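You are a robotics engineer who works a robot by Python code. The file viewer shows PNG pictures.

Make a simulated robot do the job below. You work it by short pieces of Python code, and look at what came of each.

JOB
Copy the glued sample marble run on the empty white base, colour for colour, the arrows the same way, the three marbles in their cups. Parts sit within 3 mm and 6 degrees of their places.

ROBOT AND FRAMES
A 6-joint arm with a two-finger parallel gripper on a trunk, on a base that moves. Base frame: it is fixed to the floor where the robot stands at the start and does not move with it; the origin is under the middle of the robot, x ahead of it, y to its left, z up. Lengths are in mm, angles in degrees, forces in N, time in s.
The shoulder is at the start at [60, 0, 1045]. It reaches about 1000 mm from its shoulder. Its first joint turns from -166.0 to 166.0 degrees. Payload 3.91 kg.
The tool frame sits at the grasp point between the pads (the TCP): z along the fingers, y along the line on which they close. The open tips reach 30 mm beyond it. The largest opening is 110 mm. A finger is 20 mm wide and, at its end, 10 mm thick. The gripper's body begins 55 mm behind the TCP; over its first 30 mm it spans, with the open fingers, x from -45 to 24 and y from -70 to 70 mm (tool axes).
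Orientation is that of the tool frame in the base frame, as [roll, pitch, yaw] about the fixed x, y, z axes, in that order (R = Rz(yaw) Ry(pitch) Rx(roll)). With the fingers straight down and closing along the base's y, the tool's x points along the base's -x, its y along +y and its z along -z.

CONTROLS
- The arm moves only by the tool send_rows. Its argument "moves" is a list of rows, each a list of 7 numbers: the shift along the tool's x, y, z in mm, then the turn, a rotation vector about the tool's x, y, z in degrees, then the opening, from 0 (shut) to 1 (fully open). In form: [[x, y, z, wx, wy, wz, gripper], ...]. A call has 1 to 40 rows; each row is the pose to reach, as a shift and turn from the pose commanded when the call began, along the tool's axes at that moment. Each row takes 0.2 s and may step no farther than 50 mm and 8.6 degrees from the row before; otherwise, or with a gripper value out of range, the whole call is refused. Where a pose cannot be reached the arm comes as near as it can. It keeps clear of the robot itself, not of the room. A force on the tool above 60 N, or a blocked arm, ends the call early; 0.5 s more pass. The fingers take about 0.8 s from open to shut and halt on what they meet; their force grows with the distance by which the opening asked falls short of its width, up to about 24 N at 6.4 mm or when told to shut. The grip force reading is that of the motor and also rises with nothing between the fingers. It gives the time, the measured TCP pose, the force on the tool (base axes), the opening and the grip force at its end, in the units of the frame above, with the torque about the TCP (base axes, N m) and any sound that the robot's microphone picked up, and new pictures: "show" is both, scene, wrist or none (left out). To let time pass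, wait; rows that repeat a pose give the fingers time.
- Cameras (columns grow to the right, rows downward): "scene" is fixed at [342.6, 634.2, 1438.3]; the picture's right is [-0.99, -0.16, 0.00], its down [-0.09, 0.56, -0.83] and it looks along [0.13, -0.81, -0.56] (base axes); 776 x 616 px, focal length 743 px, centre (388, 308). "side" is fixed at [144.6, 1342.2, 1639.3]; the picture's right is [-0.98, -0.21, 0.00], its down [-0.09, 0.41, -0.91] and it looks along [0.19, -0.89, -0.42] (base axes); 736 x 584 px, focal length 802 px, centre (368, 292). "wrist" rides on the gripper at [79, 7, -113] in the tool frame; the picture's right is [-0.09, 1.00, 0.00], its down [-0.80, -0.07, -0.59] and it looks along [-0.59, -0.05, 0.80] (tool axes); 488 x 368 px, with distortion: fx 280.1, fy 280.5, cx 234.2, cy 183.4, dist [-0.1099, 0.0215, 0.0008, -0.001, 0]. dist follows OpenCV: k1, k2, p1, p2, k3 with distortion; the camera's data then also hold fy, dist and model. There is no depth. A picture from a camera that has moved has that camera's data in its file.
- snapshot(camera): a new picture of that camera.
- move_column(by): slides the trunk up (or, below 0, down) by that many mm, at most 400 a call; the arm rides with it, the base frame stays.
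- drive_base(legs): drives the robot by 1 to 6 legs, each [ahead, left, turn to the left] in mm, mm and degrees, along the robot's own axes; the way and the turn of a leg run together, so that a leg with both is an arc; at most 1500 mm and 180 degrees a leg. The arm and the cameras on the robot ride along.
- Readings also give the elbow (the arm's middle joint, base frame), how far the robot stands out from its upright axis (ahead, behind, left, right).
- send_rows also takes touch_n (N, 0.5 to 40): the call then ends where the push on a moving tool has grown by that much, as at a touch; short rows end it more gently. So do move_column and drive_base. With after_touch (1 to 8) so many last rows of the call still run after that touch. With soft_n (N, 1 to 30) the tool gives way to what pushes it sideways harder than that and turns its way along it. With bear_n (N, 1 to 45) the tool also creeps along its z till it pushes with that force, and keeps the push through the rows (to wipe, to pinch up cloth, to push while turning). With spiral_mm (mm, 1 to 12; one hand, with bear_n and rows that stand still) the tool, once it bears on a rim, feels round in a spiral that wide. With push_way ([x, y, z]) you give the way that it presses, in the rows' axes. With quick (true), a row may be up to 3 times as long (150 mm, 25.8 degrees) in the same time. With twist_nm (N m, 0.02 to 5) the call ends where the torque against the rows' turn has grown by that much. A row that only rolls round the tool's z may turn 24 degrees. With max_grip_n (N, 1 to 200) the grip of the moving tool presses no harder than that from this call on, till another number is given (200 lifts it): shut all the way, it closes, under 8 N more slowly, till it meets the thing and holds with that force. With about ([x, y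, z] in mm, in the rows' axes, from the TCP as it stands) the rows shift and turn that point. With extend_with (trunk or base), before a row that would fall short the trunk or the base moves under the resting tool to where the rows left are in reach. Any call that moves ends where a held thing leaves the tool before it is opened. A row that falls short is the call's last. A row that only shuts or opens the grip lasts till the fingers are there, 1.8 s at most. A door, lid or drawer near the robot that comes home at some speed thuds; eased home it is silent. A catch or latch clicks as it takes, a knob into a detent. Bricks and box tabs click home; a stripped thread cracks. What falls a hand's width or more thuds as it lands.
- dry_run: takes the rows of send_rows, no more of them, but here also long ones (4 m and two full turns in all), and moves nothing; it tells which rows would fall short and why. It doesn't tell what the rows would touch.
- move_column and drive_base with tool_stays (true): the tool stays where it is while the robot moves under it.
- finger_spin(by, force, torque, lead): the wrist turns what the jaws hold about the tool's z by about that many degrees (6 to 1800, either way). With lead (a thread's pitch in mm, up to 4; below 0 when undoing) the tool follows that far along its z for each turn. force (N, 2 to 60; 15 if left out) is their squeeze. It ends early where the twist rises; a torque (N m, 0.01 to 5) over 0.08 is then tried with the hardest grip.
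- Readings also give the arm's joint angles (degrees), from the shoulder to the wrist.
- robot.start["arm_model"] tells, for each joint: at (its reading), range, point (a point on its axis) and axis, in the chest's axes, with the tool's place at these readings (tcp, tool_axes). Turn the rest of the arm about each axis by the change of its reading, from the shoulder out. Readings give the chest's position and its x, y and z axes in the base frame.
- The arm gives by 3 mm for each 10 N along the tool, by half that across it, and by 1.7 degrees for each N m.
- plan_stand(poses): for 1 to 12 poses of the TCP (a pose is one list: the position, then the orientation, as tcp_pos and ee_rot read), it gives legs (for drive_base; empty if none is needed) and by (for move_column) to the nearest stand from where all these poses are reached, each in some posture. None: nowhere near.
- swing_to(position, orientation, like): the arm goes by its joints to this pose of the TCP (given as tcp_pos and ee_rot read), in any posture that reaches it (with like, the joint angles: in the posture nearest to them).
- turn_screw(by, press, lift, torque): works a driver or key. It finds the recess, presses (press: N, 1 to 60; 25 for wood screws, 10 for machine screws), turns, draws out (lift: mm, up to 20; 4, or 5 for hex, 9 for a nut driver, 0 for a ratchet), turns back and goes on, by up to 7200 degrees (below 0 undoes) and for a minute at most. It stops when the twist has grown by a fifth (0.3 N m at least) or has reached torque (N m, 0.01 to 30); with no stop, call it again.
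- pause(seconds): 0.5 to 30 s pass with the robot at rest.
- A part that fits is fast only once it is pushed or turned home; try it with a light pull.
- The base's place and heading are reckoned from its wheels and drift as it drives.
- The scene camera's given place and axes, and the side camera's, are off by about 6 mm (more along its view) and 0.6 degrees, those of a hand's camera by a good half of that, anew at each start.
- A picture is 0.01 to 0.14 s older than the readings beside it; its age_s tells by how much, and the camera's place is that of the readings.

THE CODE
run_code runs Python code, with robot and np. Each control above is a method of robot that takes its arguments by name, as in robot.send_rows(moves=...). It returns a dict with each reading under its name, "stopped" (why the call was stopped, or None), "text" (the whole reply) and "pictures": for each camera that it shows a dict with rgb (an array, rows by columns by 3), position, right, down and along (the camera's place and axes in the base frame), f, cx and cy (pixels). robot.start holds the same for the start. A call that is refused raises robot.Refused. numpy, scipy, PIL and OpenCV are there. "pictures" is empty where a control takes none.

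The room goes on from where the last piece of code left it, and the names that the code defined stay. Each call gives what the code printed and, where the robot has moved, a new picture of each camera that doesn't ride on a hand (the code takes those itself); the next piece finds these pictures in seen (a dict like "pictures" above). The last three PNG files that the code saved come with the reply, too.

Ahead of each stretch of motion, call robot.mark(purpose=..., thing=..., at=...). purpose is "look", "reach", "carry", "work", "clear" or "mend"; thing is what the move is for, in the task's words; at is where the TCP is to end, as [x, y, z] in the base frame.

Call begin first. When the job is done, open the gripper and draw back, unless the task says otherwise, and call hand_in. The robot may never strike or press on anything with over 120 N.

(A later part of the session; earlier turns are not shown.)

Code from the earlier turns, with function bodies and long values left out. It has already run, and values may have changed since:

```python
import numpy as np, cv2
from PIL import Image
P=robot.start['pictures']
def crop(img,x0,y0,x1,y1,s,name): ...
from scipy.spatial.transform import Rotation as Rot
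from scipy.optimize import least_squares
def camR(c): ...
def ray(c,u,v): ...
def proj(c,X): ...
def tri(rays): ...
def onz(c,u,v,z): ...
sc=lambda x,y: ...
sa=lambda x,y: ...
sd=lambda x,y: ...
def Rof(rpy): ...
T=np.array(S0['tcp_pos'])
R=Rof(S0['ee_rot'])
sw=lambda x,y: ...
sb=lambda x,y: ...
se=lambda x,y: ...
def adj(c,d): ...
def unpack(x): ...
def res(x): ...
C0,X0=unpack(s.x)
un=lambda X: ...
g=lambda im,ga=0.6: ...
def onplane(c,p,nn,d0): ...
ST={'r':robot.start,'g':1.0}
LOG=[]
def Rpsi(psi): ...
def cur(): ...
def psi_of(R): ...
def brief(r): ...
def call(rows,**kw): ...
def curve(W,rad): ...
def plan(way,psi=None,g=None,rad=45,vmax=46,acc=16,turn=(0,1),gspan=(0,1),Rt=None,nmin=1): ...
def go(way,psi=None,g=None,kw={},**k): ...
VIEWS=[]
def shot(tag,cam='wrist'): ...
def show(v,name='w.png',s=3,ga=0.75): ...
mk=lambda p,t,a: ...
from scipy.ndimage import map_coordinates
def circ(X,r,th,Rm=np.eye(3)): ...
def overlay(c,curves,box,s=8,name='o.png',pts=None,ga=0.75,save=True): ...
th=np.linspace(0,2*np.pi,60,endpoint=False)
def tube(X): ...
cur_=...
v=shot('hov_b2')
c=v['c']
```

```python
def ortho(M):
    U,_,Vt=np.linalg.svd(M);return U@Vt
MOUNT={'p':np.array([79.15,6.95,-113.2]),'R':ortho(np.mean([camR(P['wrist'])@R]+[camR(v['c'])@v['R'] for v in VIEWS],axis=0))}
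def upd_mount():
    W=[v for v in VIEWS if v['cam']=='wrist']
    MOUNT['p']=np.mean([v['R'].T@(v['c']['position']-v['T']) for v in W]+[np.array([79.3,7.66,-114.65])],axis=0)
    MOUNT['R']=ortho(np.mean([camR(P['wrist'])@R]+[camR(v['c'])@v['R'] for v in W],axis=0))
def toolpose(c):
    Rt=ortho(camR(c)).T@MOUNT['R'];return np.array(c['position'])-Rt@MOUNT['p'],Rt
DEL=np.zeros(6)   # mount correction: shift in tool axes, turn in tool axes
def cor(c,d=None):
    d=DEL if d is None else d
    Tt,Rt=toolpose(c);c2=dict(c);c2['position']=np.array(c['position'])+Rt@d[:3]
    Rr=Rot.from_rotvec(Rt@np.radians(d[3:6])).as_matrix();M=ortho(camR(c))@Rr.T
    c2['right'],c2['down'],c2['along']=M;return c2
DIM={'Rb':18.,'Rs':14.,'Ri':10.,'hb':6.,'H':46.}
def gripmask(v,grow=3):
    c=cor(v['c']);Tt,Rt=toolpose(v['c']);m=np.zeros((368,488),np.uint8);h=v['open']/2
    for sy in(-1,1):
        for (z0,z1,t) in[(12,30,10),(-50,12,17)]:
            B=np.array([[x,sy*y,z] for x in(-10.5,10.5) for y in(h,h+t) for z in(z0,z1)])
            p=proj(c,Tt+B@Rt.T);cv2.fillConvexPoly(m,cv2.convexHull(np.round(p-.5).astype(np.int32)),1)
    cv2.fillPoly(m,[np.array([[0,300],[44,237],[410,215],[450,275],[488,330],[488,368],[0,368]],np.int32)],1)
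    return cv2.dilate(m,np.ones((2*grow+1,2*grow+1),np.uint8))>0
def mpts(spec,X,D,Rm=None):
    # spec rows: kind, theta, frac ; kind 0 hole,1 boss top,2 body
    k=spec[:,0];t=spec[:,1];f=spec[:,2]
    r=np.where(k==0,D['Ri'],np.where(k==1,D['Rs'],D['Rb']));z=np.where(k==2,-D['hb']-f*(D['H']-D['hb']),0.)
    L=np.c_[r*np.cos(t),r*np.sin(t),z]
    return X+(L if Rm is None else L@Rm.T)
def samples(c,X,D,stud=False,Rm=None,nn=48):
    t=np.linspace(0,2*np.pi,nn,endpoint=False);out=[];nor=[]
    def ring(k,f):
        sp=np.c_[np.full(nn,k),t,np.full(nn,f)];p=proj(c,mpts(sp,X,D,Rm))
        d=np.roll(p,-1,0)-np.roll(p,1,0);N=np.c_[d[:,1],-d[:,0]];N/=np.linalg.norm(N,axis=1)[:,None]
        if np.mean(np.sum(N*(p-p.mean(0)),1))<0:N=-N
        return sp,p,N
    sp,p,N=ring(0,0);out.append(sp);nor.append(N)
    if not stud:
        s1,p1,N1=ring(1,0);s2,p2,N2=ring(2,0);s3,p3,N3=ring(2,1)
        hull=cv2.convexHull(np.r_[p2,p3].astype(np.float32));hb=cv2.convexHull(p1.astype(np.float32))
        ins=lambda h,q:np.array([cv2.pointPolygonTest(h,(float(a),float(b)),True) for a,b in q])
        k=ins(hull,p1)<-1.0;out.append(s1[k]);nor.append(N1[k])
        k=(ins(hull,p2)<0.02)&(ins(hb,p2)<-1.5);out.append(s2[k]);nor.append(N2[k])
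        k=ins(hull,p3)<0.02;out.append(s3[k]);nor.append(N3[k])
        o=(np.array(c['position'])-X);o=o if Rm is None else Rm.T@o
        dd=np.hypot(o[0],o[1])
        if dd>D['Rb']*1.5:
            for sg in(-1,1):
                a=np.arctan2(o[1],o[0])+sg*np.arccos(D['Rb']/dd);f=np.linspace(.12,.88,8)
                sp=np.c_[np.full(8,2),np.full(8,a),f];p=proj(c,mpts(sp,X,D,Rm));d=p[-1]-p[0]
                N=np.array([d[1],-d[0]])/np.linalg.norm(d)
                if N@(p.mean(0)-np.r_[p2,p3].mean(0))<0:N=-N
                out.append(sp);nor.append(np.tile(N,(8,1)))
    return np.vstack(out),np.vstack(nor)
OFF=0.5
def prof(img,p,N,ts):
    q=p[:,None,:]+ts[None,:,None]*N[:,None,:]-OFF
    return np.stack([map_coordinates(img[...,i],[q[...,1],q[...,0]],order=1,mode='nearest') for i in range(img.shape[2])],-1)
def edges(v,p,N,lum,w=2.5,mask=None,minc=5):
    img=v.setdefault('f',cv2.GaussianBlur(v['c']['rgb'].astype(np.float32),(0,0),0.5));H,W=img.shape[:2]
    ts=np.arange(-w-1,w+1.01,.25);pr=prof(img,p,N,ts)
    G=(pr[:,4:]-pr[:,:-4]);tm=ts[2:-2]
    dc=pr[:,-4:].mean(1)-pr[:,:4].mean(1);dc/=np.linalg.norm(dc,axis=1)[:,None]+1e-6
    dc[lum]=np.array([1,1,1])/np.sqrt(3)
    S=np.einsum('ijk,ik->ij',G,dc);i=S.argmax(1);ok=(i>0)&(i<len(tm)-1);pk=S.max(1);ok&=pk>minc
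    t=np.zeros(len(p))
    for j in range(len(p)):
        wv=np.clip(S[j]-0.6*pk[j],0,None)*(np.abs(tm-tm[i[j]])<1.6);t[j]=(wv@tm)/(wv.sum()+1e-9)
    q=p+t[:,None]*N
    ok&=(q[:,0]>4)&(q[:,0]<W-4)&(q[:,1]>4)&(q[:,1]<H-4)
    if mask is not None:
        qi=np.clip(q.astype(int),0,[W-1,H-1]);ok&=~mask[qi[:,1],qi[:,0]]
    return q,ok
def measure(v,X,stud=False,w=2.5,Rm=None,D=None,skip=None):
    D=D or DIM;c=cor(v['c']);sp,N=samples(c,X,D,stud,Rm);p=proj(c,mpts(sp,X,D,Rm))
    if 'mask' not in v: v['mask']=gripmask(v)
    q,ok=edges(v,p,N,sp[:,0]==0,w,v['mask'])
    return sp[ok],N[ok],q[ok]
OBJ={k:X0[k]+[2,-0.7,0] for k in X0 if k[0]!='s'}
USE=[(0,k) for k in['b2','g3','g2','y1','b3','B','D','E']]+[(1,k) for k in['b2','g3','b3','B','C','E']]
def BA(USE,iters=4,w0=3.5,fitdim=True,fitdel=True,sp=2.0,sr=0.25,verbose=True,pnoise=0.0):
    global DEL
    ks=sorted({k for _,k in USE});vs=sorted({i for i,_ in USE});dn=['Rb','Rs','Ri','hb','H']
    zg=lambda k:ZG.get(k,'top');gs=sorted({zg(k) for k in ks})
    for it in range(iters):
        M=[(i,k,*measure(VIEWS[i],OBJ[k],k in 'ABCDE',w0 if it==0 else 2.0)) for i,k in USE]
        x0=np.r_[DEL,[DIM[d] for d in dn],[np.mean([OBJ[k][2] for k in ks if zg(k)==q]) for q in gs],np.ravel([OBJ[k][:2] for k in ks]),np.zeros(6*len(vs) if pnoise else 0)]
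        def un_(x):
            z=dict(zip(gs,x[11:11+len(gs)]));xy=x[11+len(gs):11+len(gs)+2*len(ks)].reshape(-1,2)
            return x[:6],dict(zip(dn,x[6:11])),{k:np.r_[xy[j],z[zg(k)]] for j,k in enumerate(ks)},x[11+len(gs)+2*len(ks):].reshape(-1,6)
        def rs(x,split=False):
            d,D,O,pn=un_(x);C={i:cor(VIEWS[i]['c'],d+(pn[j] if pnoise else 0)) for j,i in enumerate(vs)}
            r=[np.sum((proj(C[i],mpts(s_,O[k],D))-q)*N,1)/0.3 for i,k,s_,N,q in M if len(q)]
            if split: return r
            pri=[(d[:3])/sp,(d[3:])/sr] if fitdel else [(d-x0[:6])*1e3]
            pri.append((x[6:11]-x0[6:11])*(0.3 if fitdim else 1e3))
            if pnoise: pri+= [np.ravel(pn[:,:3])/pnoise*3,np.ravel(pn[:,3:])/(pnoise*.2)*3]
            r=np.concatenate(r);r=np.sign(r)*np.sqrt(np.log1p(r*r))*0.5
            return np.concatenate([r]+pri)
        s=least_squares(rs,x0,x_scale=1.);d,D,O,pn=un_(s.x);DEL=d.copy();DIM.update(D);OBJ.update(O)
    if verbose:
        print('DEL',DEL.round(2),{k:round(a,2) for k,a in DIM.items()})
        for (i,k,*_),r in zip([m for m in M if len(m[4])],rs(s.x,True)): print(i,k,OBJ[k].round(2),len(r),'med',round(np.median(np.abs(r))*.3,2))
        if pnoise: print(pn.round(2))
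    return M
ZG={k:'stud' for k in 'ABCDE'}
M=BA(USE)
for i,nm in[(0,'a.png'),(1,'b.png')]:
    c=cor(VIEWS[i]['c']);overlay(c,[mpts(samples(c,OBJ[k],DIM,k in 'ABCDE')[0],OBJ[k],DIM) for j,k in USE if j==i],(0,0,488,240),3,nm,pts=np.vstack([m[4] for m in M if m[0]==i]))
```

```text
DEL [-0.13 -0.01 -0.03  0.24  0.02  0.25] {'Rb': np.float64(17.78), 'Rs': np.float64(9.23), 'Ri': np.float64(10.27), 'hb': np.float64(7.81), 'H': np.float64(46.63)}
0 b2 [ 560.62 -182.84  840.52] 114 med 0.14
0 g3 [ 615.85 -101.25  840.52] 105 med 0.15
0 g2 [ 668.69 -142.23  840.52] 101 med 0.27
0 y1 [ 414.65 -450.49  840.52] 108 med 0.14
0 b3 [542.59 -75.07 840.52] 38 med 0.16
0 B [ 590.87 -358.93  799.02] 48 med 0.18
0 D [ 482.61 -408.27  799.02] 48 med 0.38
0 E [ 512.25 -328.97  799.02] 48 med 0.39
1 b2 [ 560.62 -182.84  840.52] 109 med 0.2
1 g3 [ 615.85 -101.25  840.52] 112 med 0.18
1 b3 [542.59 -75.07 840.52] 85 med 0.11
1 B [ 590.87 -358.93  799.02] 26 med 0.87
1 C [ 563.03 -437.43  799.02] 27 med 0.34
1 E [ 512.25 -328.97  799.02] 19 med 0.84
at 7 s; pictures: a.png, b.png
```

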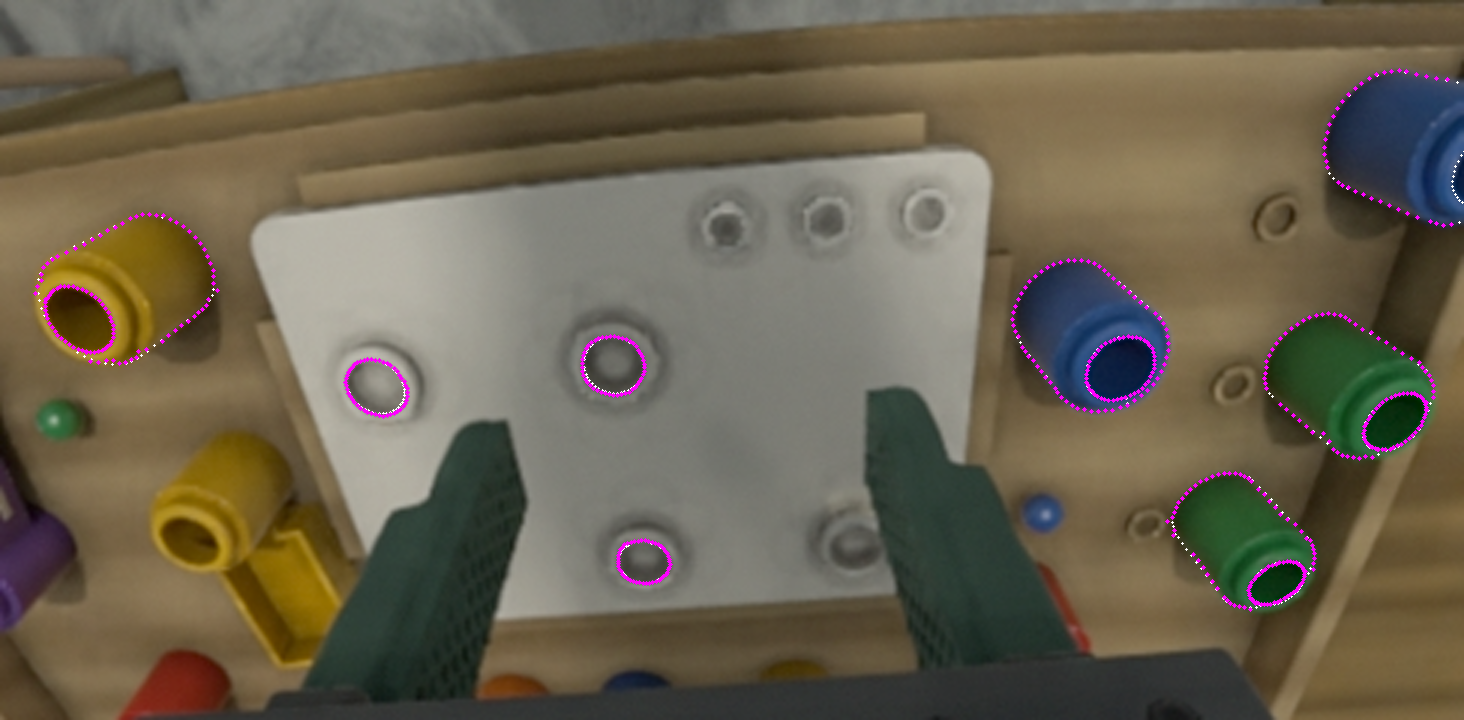

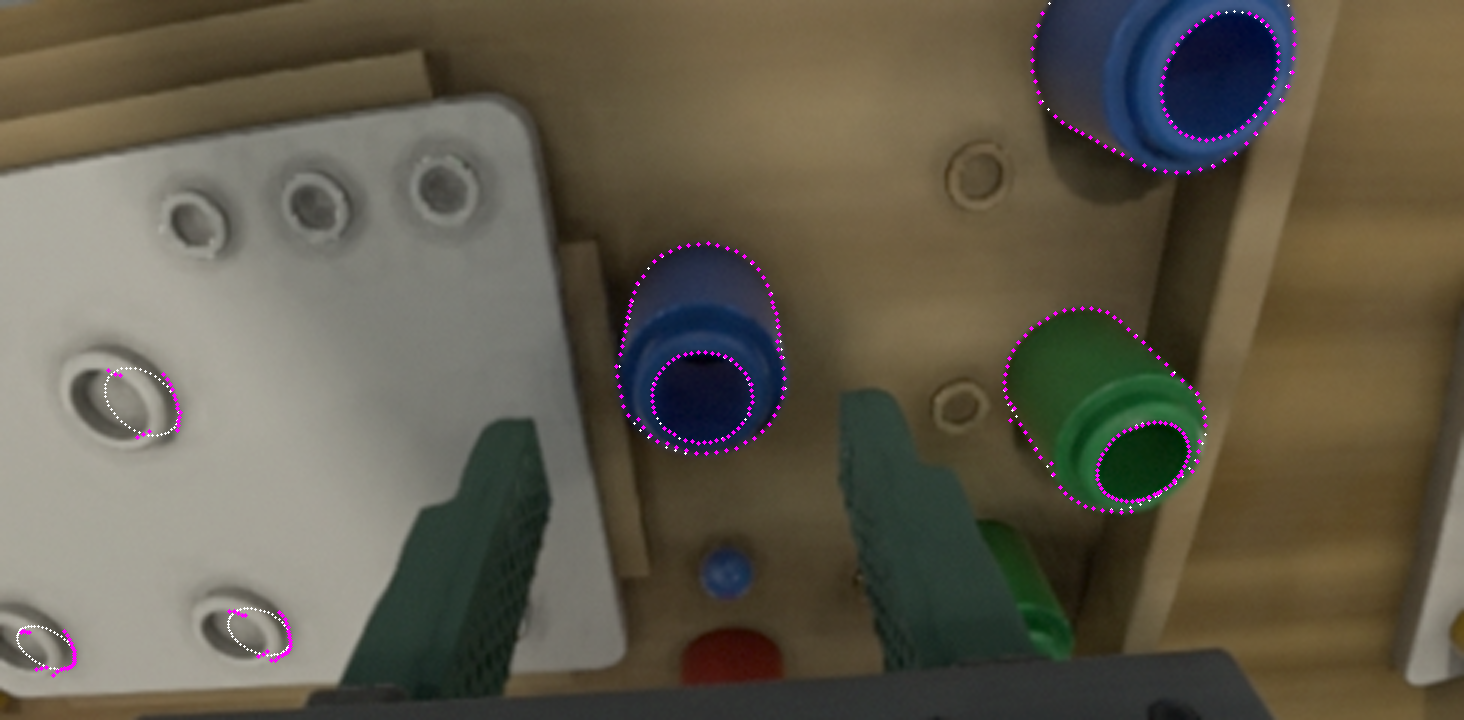

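```python
DIM['Rs']=14.
c=cor(VIEWS[0]['c'])
for k,p in {'A':(856,546),'B':(644,561),'D':(377,385),'E':(613,365)}.items(): OBJ[k]=onz(c,p[0]/3,p[1]/3,811.5)
c=cor(VIEWS[1]['c']);OBJ['C']=onz(c,20/3,644/3,811.5)
USE=USE+[(0,'A')]
M=BA(USE,w0=2.5)
for a,b in['AB','BC','CD','DE','BE']: print(a,b,np.linalg.norm(OBJ[a]-OBJ[b]).round(2))
for i,nm in[(0,'a.png'),(1,'b.png')]:
    c=cor(VIEWS[i]['c']);overlay(c,[circ(OBJ[k],14,th) for j,k in USE if j==i],(0,0,488,240),3,nm,pts=np.vstack([m[4] for m in M if m[0]==i]))
for v in VIEWS: Tt,Rt=toolpose(v['c']);print(Tt.round(2),Rot.from_matrix(Rt).as_euler('xyz',degrees=True).round(2))
v=VIEWS[1];c=cor(v['c']);Tt,Rt=toolpose(v['c'])
L=[]
for sy in(-1,1):
    h=sy*v['open']/2
    for a,b in[((10,h,30),(-10,h,30)),((10,h,30),(10,h,-40)),((-10,h,30),(-10,h,-40)),((10,h,30),(10,h+sy*10,30))]:
        L.append(Tt+np.linspace(a,b,15)@Rt.T)
overlay(c,L,(130,115,340,240),7,'c.png',ga=0.5)
```

```text
DEL [-0.11  0.   -0.02  0.23 -0.05  0.15] {'Rb': np.float64(17.73), 'Rs': np.float64(10.4), 'Ri': np.float64(10.19), 'hb': np.float64(7.79), 'H': np.float64(46.52)}
0 b2 [ 560.64 -182.7   840.97] 102 med 0.09
0 g3 [ 615.64 -101.15  840.97] 112 med 0.12
0 g2 [ 668.46 -141.94  840.97] 113 med 0.24
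0 y1 [ 415.29 -450.15  840.97] 111 med 0.13
0 b3 [542.47 -75.21 840.97] 38 med 0.26
0 B [ 582.13 -353.02  812.74] 48 med 0.22
0 D [ 480.39 -399.95  812.74] 48 med 0.07
0 E [ 507.84 -325.15  812.74] 48 med 0.21
1 b2 [ 560.64 -182.7   840.97] 105 med 0.2
1 g3 [ 615.64 -101.15  840.97] 108 med 0.14
1 b3 [542.47 -75.21 840.97] 78 med 0.15
1 B [ 582.13 -353.02  812.74] 48 med 0.12
1 C [ 553.96 -427.8   812.74] 26 med 0.09
1 E [ 507.84 -325.15  812.74] 48 med 0.09
0 A [ 609.99 -278.13  812.74] 41 med 0.09
A B 79.9
B C 79.91
C D 78.66
D E 79.67
B E 79.35
[ 491.34 -283.56  950.69] [-1.7985e+02 -1.7000e-01  1.5977e+02]
[ 562.98 -182.59  883.41] [-179.9     0.36  159.48]
at 7 s; pictures: a.png, b.png, c.png
```

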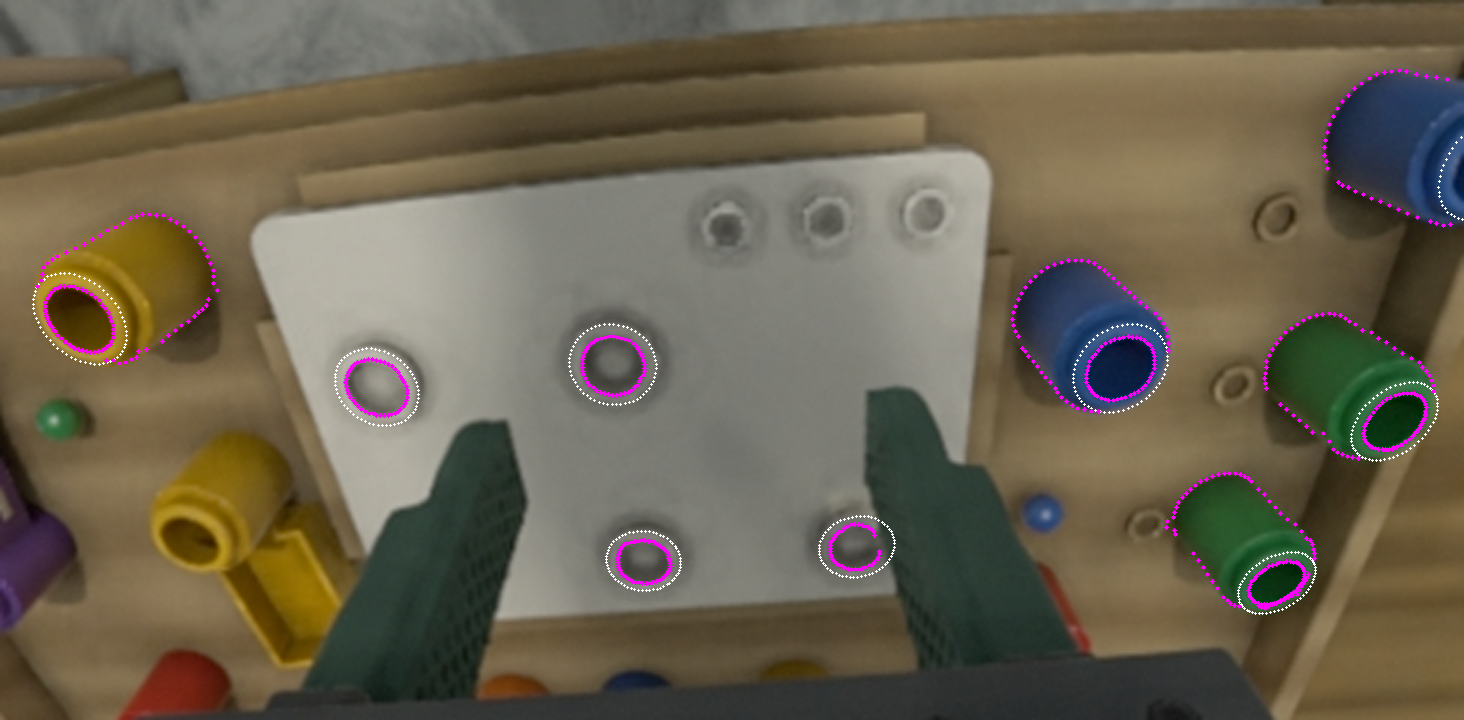

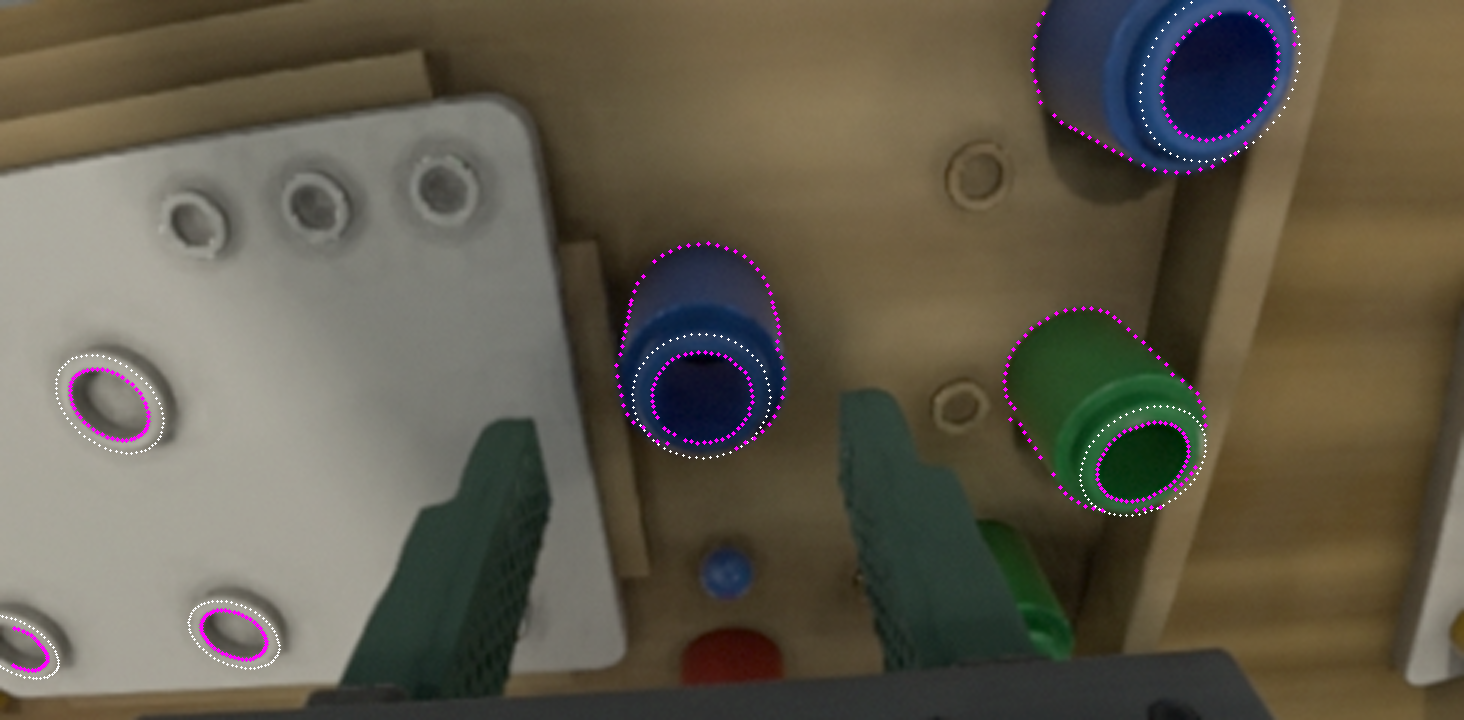

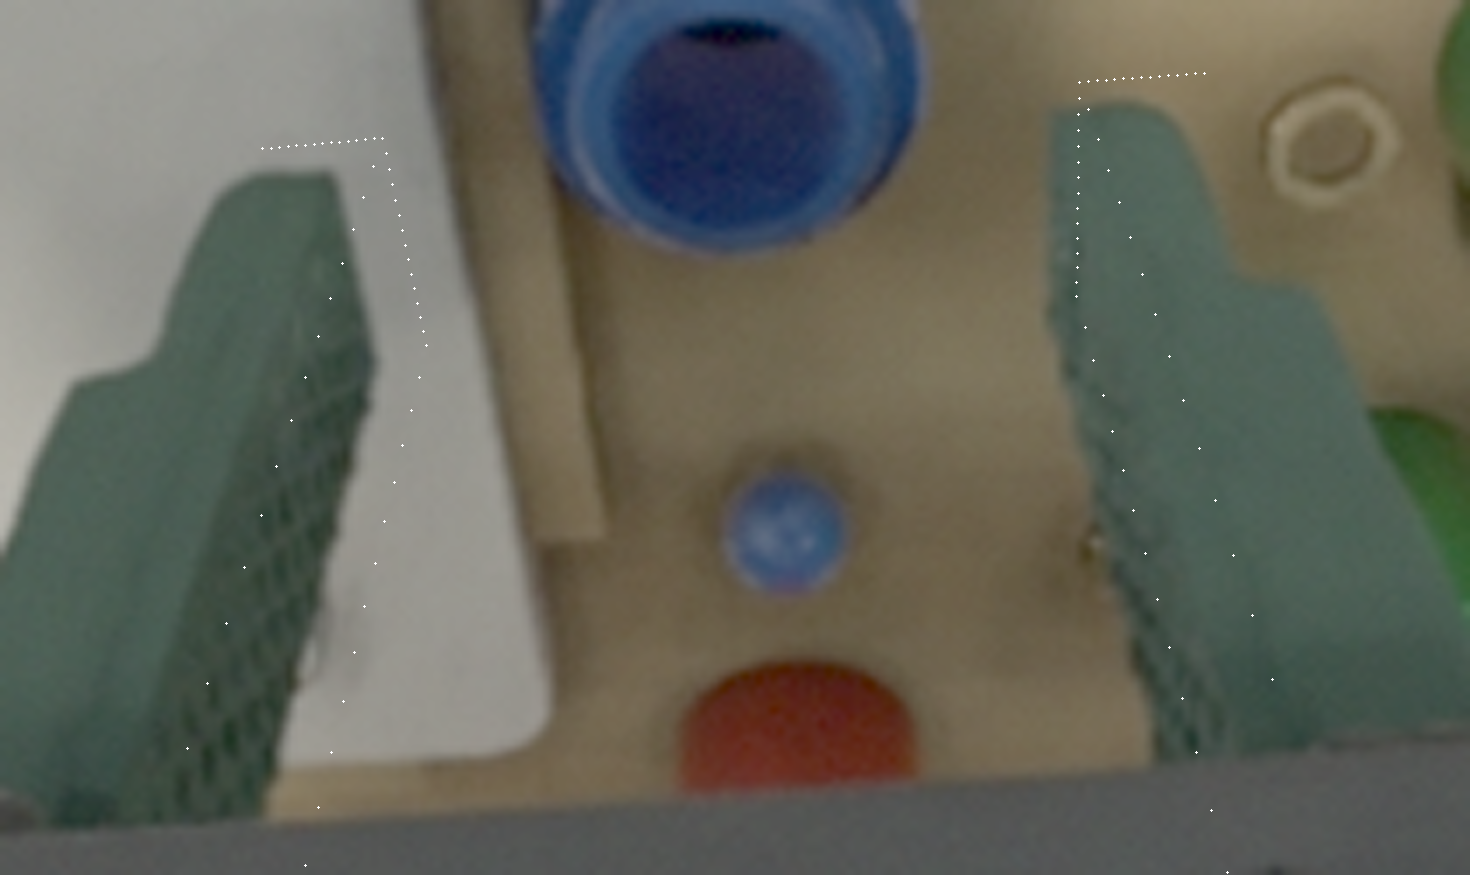

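```python
V0={'tag':'start','cam':'wrist','c':P['wrist'],'T':T,'R':R,'open':110.2}
def fpts(v,e,wx,zt):
    L=[];K=[]
    for sy in(-1,1):
        h=sy*(v['open']/2+e)
        L+=[np.linspace((wx-3,h,zt),(-wx+3,h,zt),8),np.linspace((-wx,h,zt-6),(-wx,h,-8),12),np.linspace((wx,h+sy*1.5,zt),(wx,h+sy*5,zt),4)]
    return L
def fmeas(v,d,e,wx,zt,w):
    c=cor(v['c'],d);Tt,Rt=toolpose(v['c']);out=[]
    for j,l in enumerate(fpts(v,e,wx,zt)):
        p=proj(c,Tt+l@Rt.T);t=p[-1]-p[0];N=np.array([t[1],-t[0]])/np.linalg.norm(t);N=np.tile(N,(len(p),1))
        q,ok=edges(v,p,N,np.zeros(len(p),bool),w);ok&=p[:,1]<220;out.append((N,q,ok))
    return out
FV=[V0,VIEWS[0],VIEWS[1]]
x=np.r_[1.5,3,0,DEL[3:],0.5,10,30]
for it in range(4):
    FM=[fmeas(v,x[:6],*x[6:],4 if it==0 else 2) for v in FV]
    def fr(x):
        r=[]
        for v,m in zip(FV,FM):
            c=cor(v['c'],x[:6]);Tt,Rt=toolpose(v['c'])
            for l,(N,q,ok) in zip(fpts(v,*x[6:]),m): r.append((np.sum((proj(c,Tt+l@Rt.T)-q)*N,1)/0.4)[ok])
        return np.concatenate(r+[x[:3]/3,(x[3:6]-DEL[3:])/0.15,[(x[6])/1,(x[7]-10)/.5,(x[8]-30)/.5]])
    s=least_squares(fr,x,loss='soft_l1');x=s.x;print(x.round(2),np.median(abs(s.fun))*.4)
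ims=[]
for v,m in zip(FV,FM):
    c=cor(v['c'],x[:6]);Tt,Rt=toolpose(v['c'])
    ims.append(overlay(c,[Tt+l@Rt.T for l in fpts(v,*x[6:])],(100,120,370,235),5,pts=np.vstack([q[ok] for N,q,ok in m]),ga=0.5,save=False))
Image.fromarray(np.vstack(ims)).save('a.png');XF=x.copy()
```

```text
[ 1.89  3.37  0.33  0.17 -0.13  0.21  1.05  9.8  30.  ] 0.19327986884651344
[ 1.71  3.22  0.62  0.12 -0.12  0.21  0.99  9.82 29.99] 0.1715542795513333
[ 1.69  3.23  0.62  0.12 -0.12  0.21  0.99  9.82 29.99] 0.1704565186925165
[ 1.69  3.23  0.63  0.12 -0.12  0.21  0.99  9.82 29.99] 0.17173353950310186
at 7 s; pictures: a.png
```

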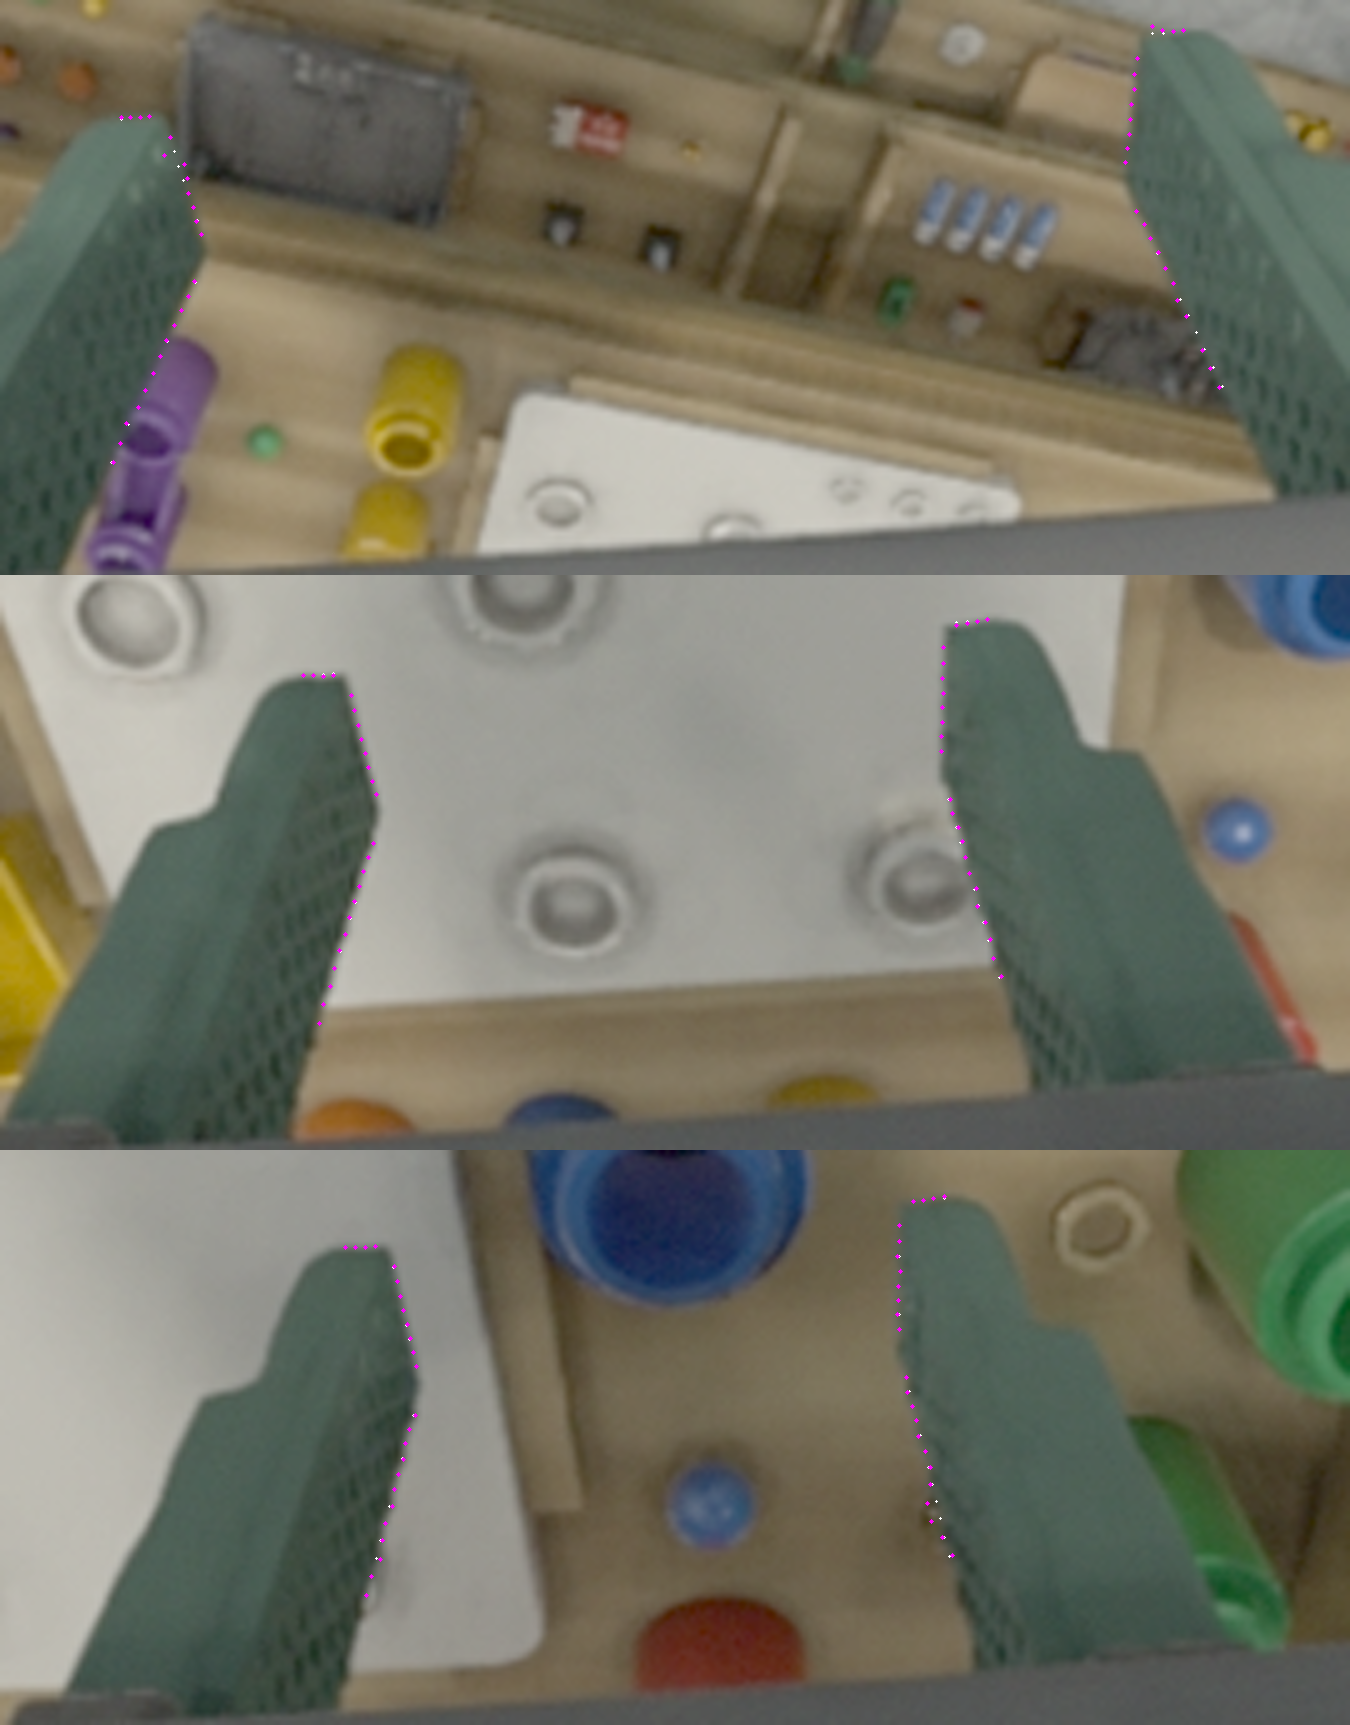

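```python
FM=[fmeas(v,XF[:6],*XF[6:],2) for v in FV]
FP=XF[6:].copy()
def fres(d,fp):
    r=[]
    for v,m in zip(FV,FM):
        c=cor(v['c'],d);Tt,Rt=toolpose(v['c'])
        for l,(N,q,ok) in zip(fpts(v,*fp),m): r.append((np.sum((proj(c,Tt+l@Rt.T)-q)*N,1)/0.3)[ok])
    return np.concatenate(r)
def BA(USE,iters=3,w0=2.5,verbose=True,pnoise=0.0,fw=0.3):
    global DEL,FP
    ks=sorted({k for _,k in USE});vs=sorted({i for i,_ in USE});dn=['Rb','Ri','hb','H']
    zg=lambda k:ZG.get(k,'top');gs=sorted({zg(k) for k in ks});DIM['Rs']=13.2;n0=13
    for it in range(iters):
        M=[(i,k,*measure(VIEWS[i],OBJ[k],k in STUDS,w0 if it==0 else 2.0)) for i,k in USE];M=[m for m in M if len(m[4])>5]
        x0=np.r_[DEL,[DIM[d] for d in dn],FP,[np.mean([OBJ[k][2] for k in ks if zg(k)==q]) for q in gs],np.ravel([OBJ[k][:2] for k in ks]),np.zeros(6*len(vs) if pnoise else 0)]
        def un_(x):
            z=dict(zip(gs,x[n0:n0+len(gs)]));xy=x[n0+len(gs):n0+len(gs)+2*len(ks)].reshape(-1,2)
            return x[:6],{**DIM,**dict(zip(dn,x[6:10]))},{k:np.r_[xy[j],z[zg(k)]] for j,k in enumerate(ks)},x[n0+len(gs)+2*len(ks):].reshape(-1,6)
        def rs(x,split=False):
            d,D,O,pn=un_(x);C={i:cor(VIEWS[i]['c'],d+(pn[j] if pnoise else 0)) for j,i in enumerate(vs)}
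            r=[np.sum((proj(C[i],mpts(s_,O[k],D))-q)*N,1)/0.3 for i,k,s_,N,q in M]
            if split: return r
            pri=[d[:3]/3,d[3:]/0.3,(x[10:13]-[0,10,30])/[1,.5,.5],(x[6:10]-x0[6:10])*.1]
            if pnoise: pri+= [np.ravel(pn[:,:3])/pnoise,np.ravel(pn[:,3:])/(pnoise*.2)]
            rob=lambda r:np.sign(r)*np.sqrt(np.log1p(r*r))
            return np.concatenate([rob(np.concatenate(r))*.4,rob(fres(d,x[10:13]))*fw]+pri)
        s=least_squares(rs,x0,x_scale=1.,max_nfev=15);d,D,O,pn=un_(s.x);DEL=d.copy();DIM.update(D);OBJ.update(O);FP=s.x[10:13].copy()
    print('DEL',DEL.round(2),{k:round(float(a),2) for k,a in DIM.items()},FP.round(2))
    if verbose:
        rr=rs(s.x,True)
        for k in ks: print(k,OBJ[k].round(2),[(m[0],len(r),round(float(np.median(np.abs(r))*.3),2)) for m,r in zip(M,rr) if m[1]==k])
        if pnoise: print(dict(zip(vs,pn.round(2).tolist())))
    return M
STUDS=set('ABCDE')
sh=Rpsi(-20.5)@(XF[:3]-DEL[:3]);DEL[:3]=XF[:3]
for k in OBJ: OBJ[k]=OBJ[k]+sh
for v in VIEWS: v.pop('mask',None)
M=BA(USE)
for k in['b2','g3','g2','y1','b3','A','B','C','D','E']: print(k,(OBJ[k]-X0[k]).round(1))
```

```text
DEL [ 1.31  3.37  0.8   0.21 -0.02  0.18] {'Rb': 17.74, 'Rs': 13.2, 'Ri': 10.19, 'hb': 7.81, 'H': 46.45} [ 0.91  9.83 29.98]
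A [ 609.77 -274.38  811.8 ] [(0, 28, 0.06)]
B [ 581.83 -349.31  811.8 ] [(0, 48, 0.23), (1, 48, 0.13)]
C [ 553.6  -424.04  811.8 ] [(1, 26, 0.1)]
D [ 480.07 -396.23  811.8 ] [(0, 48, 0.06)]
E [ 507.56 -321.45  811.8 ] [(0, 48, 0.21), (1, 48, 0.09)]
b2 [ 560.43 -179.01  840.07] [(0, 106, 0.1), (1, 101, 0.18)]
b3 [542.32 -71.48 840.07] [(0, 38, 0.26), (1, 75, 0.16)]
g2 [ 668.15 -138.31  840.07] [(0, 115, 0.23)]
g3 [615.46 -97.48 840.07] [(0, 109, 0.17), (1, 113, 0.16)]
y1 [ 414.95 -446.44  840.07] [(0, 112, 0.13)]
b2 [-0.9  0.1  4.9]
g3 [-0.9 -0.8  4.9]
g2 [-1.9 -0.2  4.9]
y1 [-0.2  2.   4.9]
b3 [-0.6  0.2  4.9]
A [-1.7  0.9  5.8]
B [-1.4  0.   5.8]
C [-1.8  1.2  5.8]
D [-0.5  1.9  5.8]
E [-0.7  1.3  5.8]
at 7 s; pictures: none, as the robot has not moved
```

```python
def refresh():
    c=robot.snapshot(camera='wrist')['pictures']['wrist'];ST['c']=c;return c
def cur():
    return toolpose(ST['c'])
def call(rows,**kw):
    r=robot.send_rows(moves=[[float(round(a,4)) for a in w] for w in rows],**kw);ST['r']=r;ST['g']=rows[-1][6];refresh();brief(r)
    Tt,Rt=cur();e=Rot.from_matrix(Rpsi(psi_of(Rt)).T@Rt).as_rotvec(degrees=True)
    print('    cam-pose',Tt.round(2),'psi',round(psi_of(Rt),2),'tilt',e[:2].round(2));LOG.append((rows,kw,r['tcp_pos'],r['ee_rot'],Tt,Rt));return r
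def shot(tag):
    c=refresh();r=ST['r'];v={'tag':tag,'cam':'wrist','c':c,'T':np.array(r['tcp_pos']),'R':Rof(r['ee_rot']),'open':r['opening']};VIEWS.append(v);v['i']=len(VIEWS)-1;return v
refresh()
def grab(X,psi,gpre=None,**k):
    rows,_=plan([X],psi,gpre,vmax=30,acc=12,**k);rows.append(rows[-1][:6]+[0.]);return call(rows)
mk('reach','blue tube',[*OBJ['b2'][:2],840])
grab([*OBJ['b2'][:2],840],-20.5,50/110)
v=shot('held_b2');show(v)
```

```text
t 9.2 tcp [559.2, -178.0, 841.0] rot [-180.0, -0.3, 159.5] F [0.0, -0.8, 0.8] M [0.0, 0.01, 0.01] open 34.3 ff 24.0 stop None
    cam-pose [ 559.97 -177.22  841.24] psi -20.55 tilt [0.09 0.34]
at 9 s; pictures: scene, side, w.png
```

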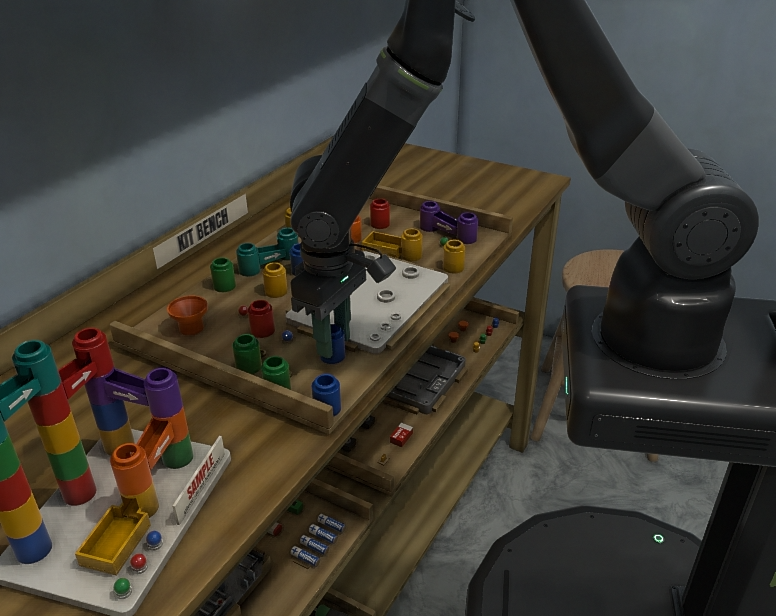

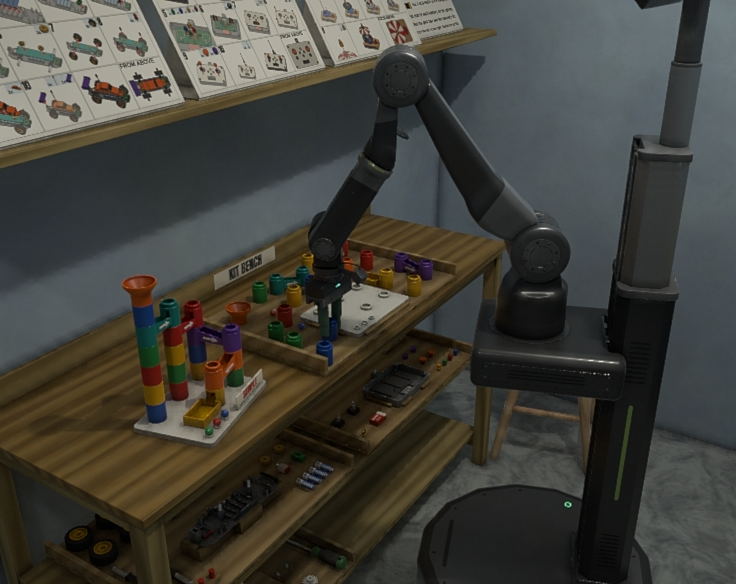

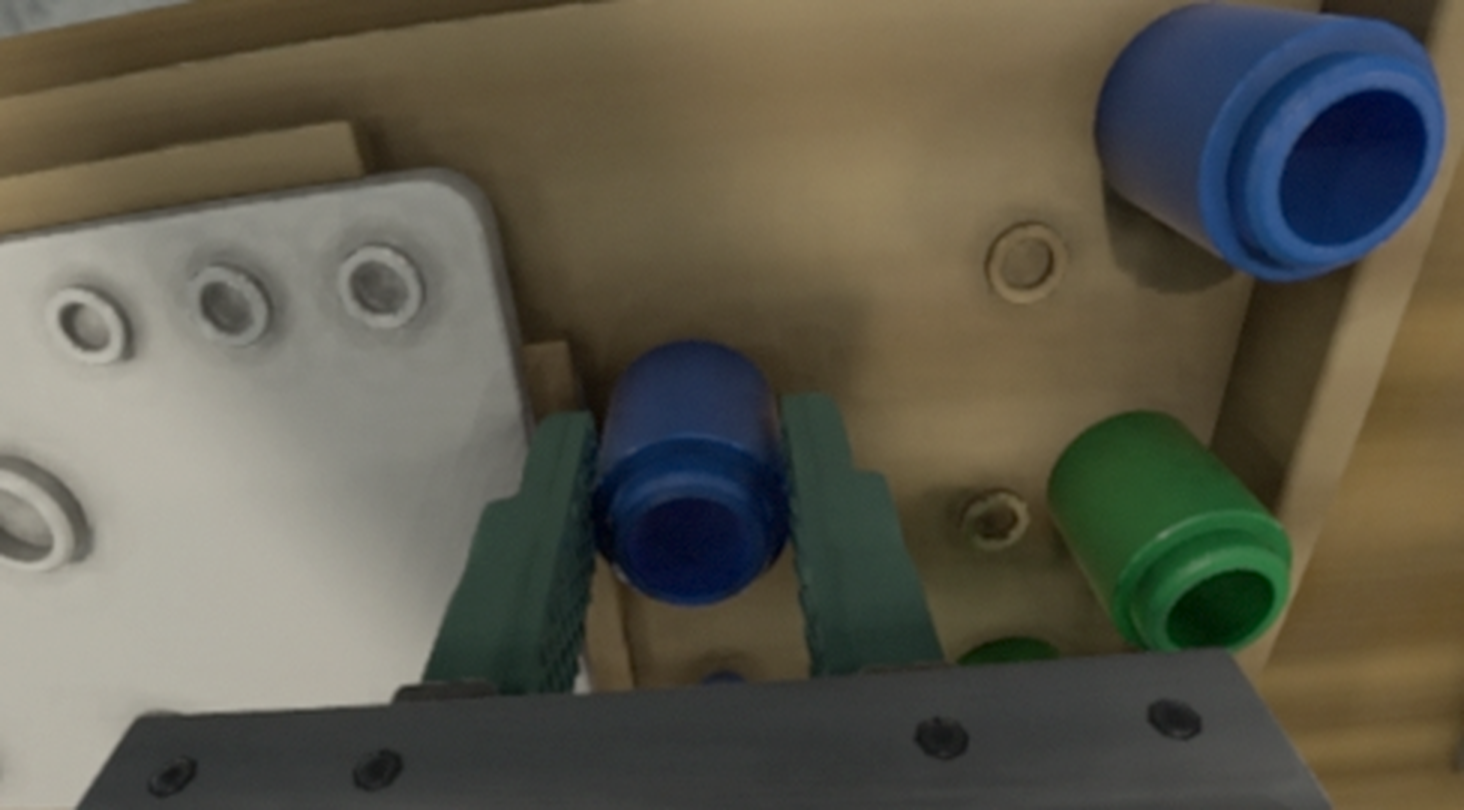

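```python
def fitpose(v,ks,sp=1.0,sr=0.25,verbose=True):
    d=np.zeros(6)
    for it in range(3):
        c=cor(v['c'],DEL+d);M=[]
        if 'mask' not in v: v['mask']=gripmask(v)
        for k in ks:
            s_,N=samples(c,OBJ[k],DIM,k in STUDS);q,ok=edges(v,proj(c,mpts(s_,OBJ[k],DIM)),N,s_[:,0]==0,3.5 if it==0 else 2,v['mask']);M.append((k,s_[ok],N[ok],q[ok]))
        def rs(d,raw=False):
            c=cor(v['c'],DEL+d);r=np.concatenate([np.sum((proj(c,mpts(s_,OBJ[k],DIM))-q)*N,1)/0.3 for k,s_,N,q in M if len(q)])
            if raw: return np.median(abs(r))*.3
            return np.r_[np.sign(r)*np.sqrt(np.log1p(r*r))*.4,d[:3]/sp,d[3:]/sr]
        d=least_squares(rs,d).x
    if verbose: print('pose fix',d.round(2),'med before',round(rs(np.zeros(6),True),2),'after',round(rs(d,True),2),[(k,len(q)) for k,_,_,q in M])
    return d
def fitone(v,X,stud=False,fitz=False,tilt=False,d=None,Rm0=np.eye(3),w0=3.5,keep=None,ret=False):
    X=np.array(X,float);x=np.r_[X,0,0];c=cor(v['c'],DEL if d is None else DEL+d)
    if 'mask' not in v: v['mask']=gripmask(v)
    Rm=lambda x:Rot.from_rotvec(np.radians([x[3],x[4],0])).as_matrix()@Rm0
    for it in range(4):
        s_,N=samples(c,x[:3],DIM,stud,Rm(x));p=proj(c,mpts(s_,x[:3],DIM,Rm(x)))
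        q,ok=edges(v,p,N,s_[:,0]==0,w0 if it==0 else 2,v['mask'],minc=3)
        if keep is not None: ok&=keep(s_,p)
        s_,N,q=s_[ok],N[ok],q[ok]
        def rs(y,raw=False):
            r=np.sum((proj(c,mpts(s_,y[:3],DIM,Rm(y)))-q)*N,1)/0.3
            if raw: return np.median(abs(r))*.3
            return np.r_[np.sign(r)*np.sqrt(np.log1p(r*r))*.4,(y[2]-X[2])/(fitz if fitz else 1e-2),y[3:]/(tilt if tilt else 1e-2)]
        x=least_squares(rs,x).x
    v['last']=(c,mpts(s_,x[:3],DIM,Rm(x)),q)
    return (x,len(q),round(float(rs(x,True)),2))
def showfit(v,name='f.png',pad=22,s=8):
    c,Pm,q=v['last'];lo=q.min(0)-pad;hi=q.max(0)+pad;overlay(c,[Pm],(*lo,*hi),s,name,pts=q,ga=0.55)
v=VIEWS[2];d=fitpose(v,['b3','g3','E'])
Tt,Rt=toolpose(v['c'])
for fz,tl in[(False,False),(2,False),(2,2)]:
    x,nq,m=fitone(v,[Tt[0],Tt[1],840],fitz=fz,tilt=tl);print(x.round(2),nq,m,'in hand',(Rt.T@(x[:3]-Tt)).round(2))
showfit(v)
```

```text
pose fix [ 1.24 -1.66  1.06  0.03 -0.03  0.09] med before 3.18 after 0.16 [('b3', 103), ('g3', 90), ('E', 23)]
[ 562.2  -178.09  840.      0.      0.  ] 67 0.45 in hand [-2.4  -0.03  1.22]
[ 561.59 -177.59  841.82   -0.      0.  ] 67 0.19 in hand [-1.64  0.22 -0.59]
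[ 560.21 -178.7   840.72    1.     -2.27] 54 0.26 in hand [-0.75 -1.3   0.51]
at 9 s; pictures: f.png
```

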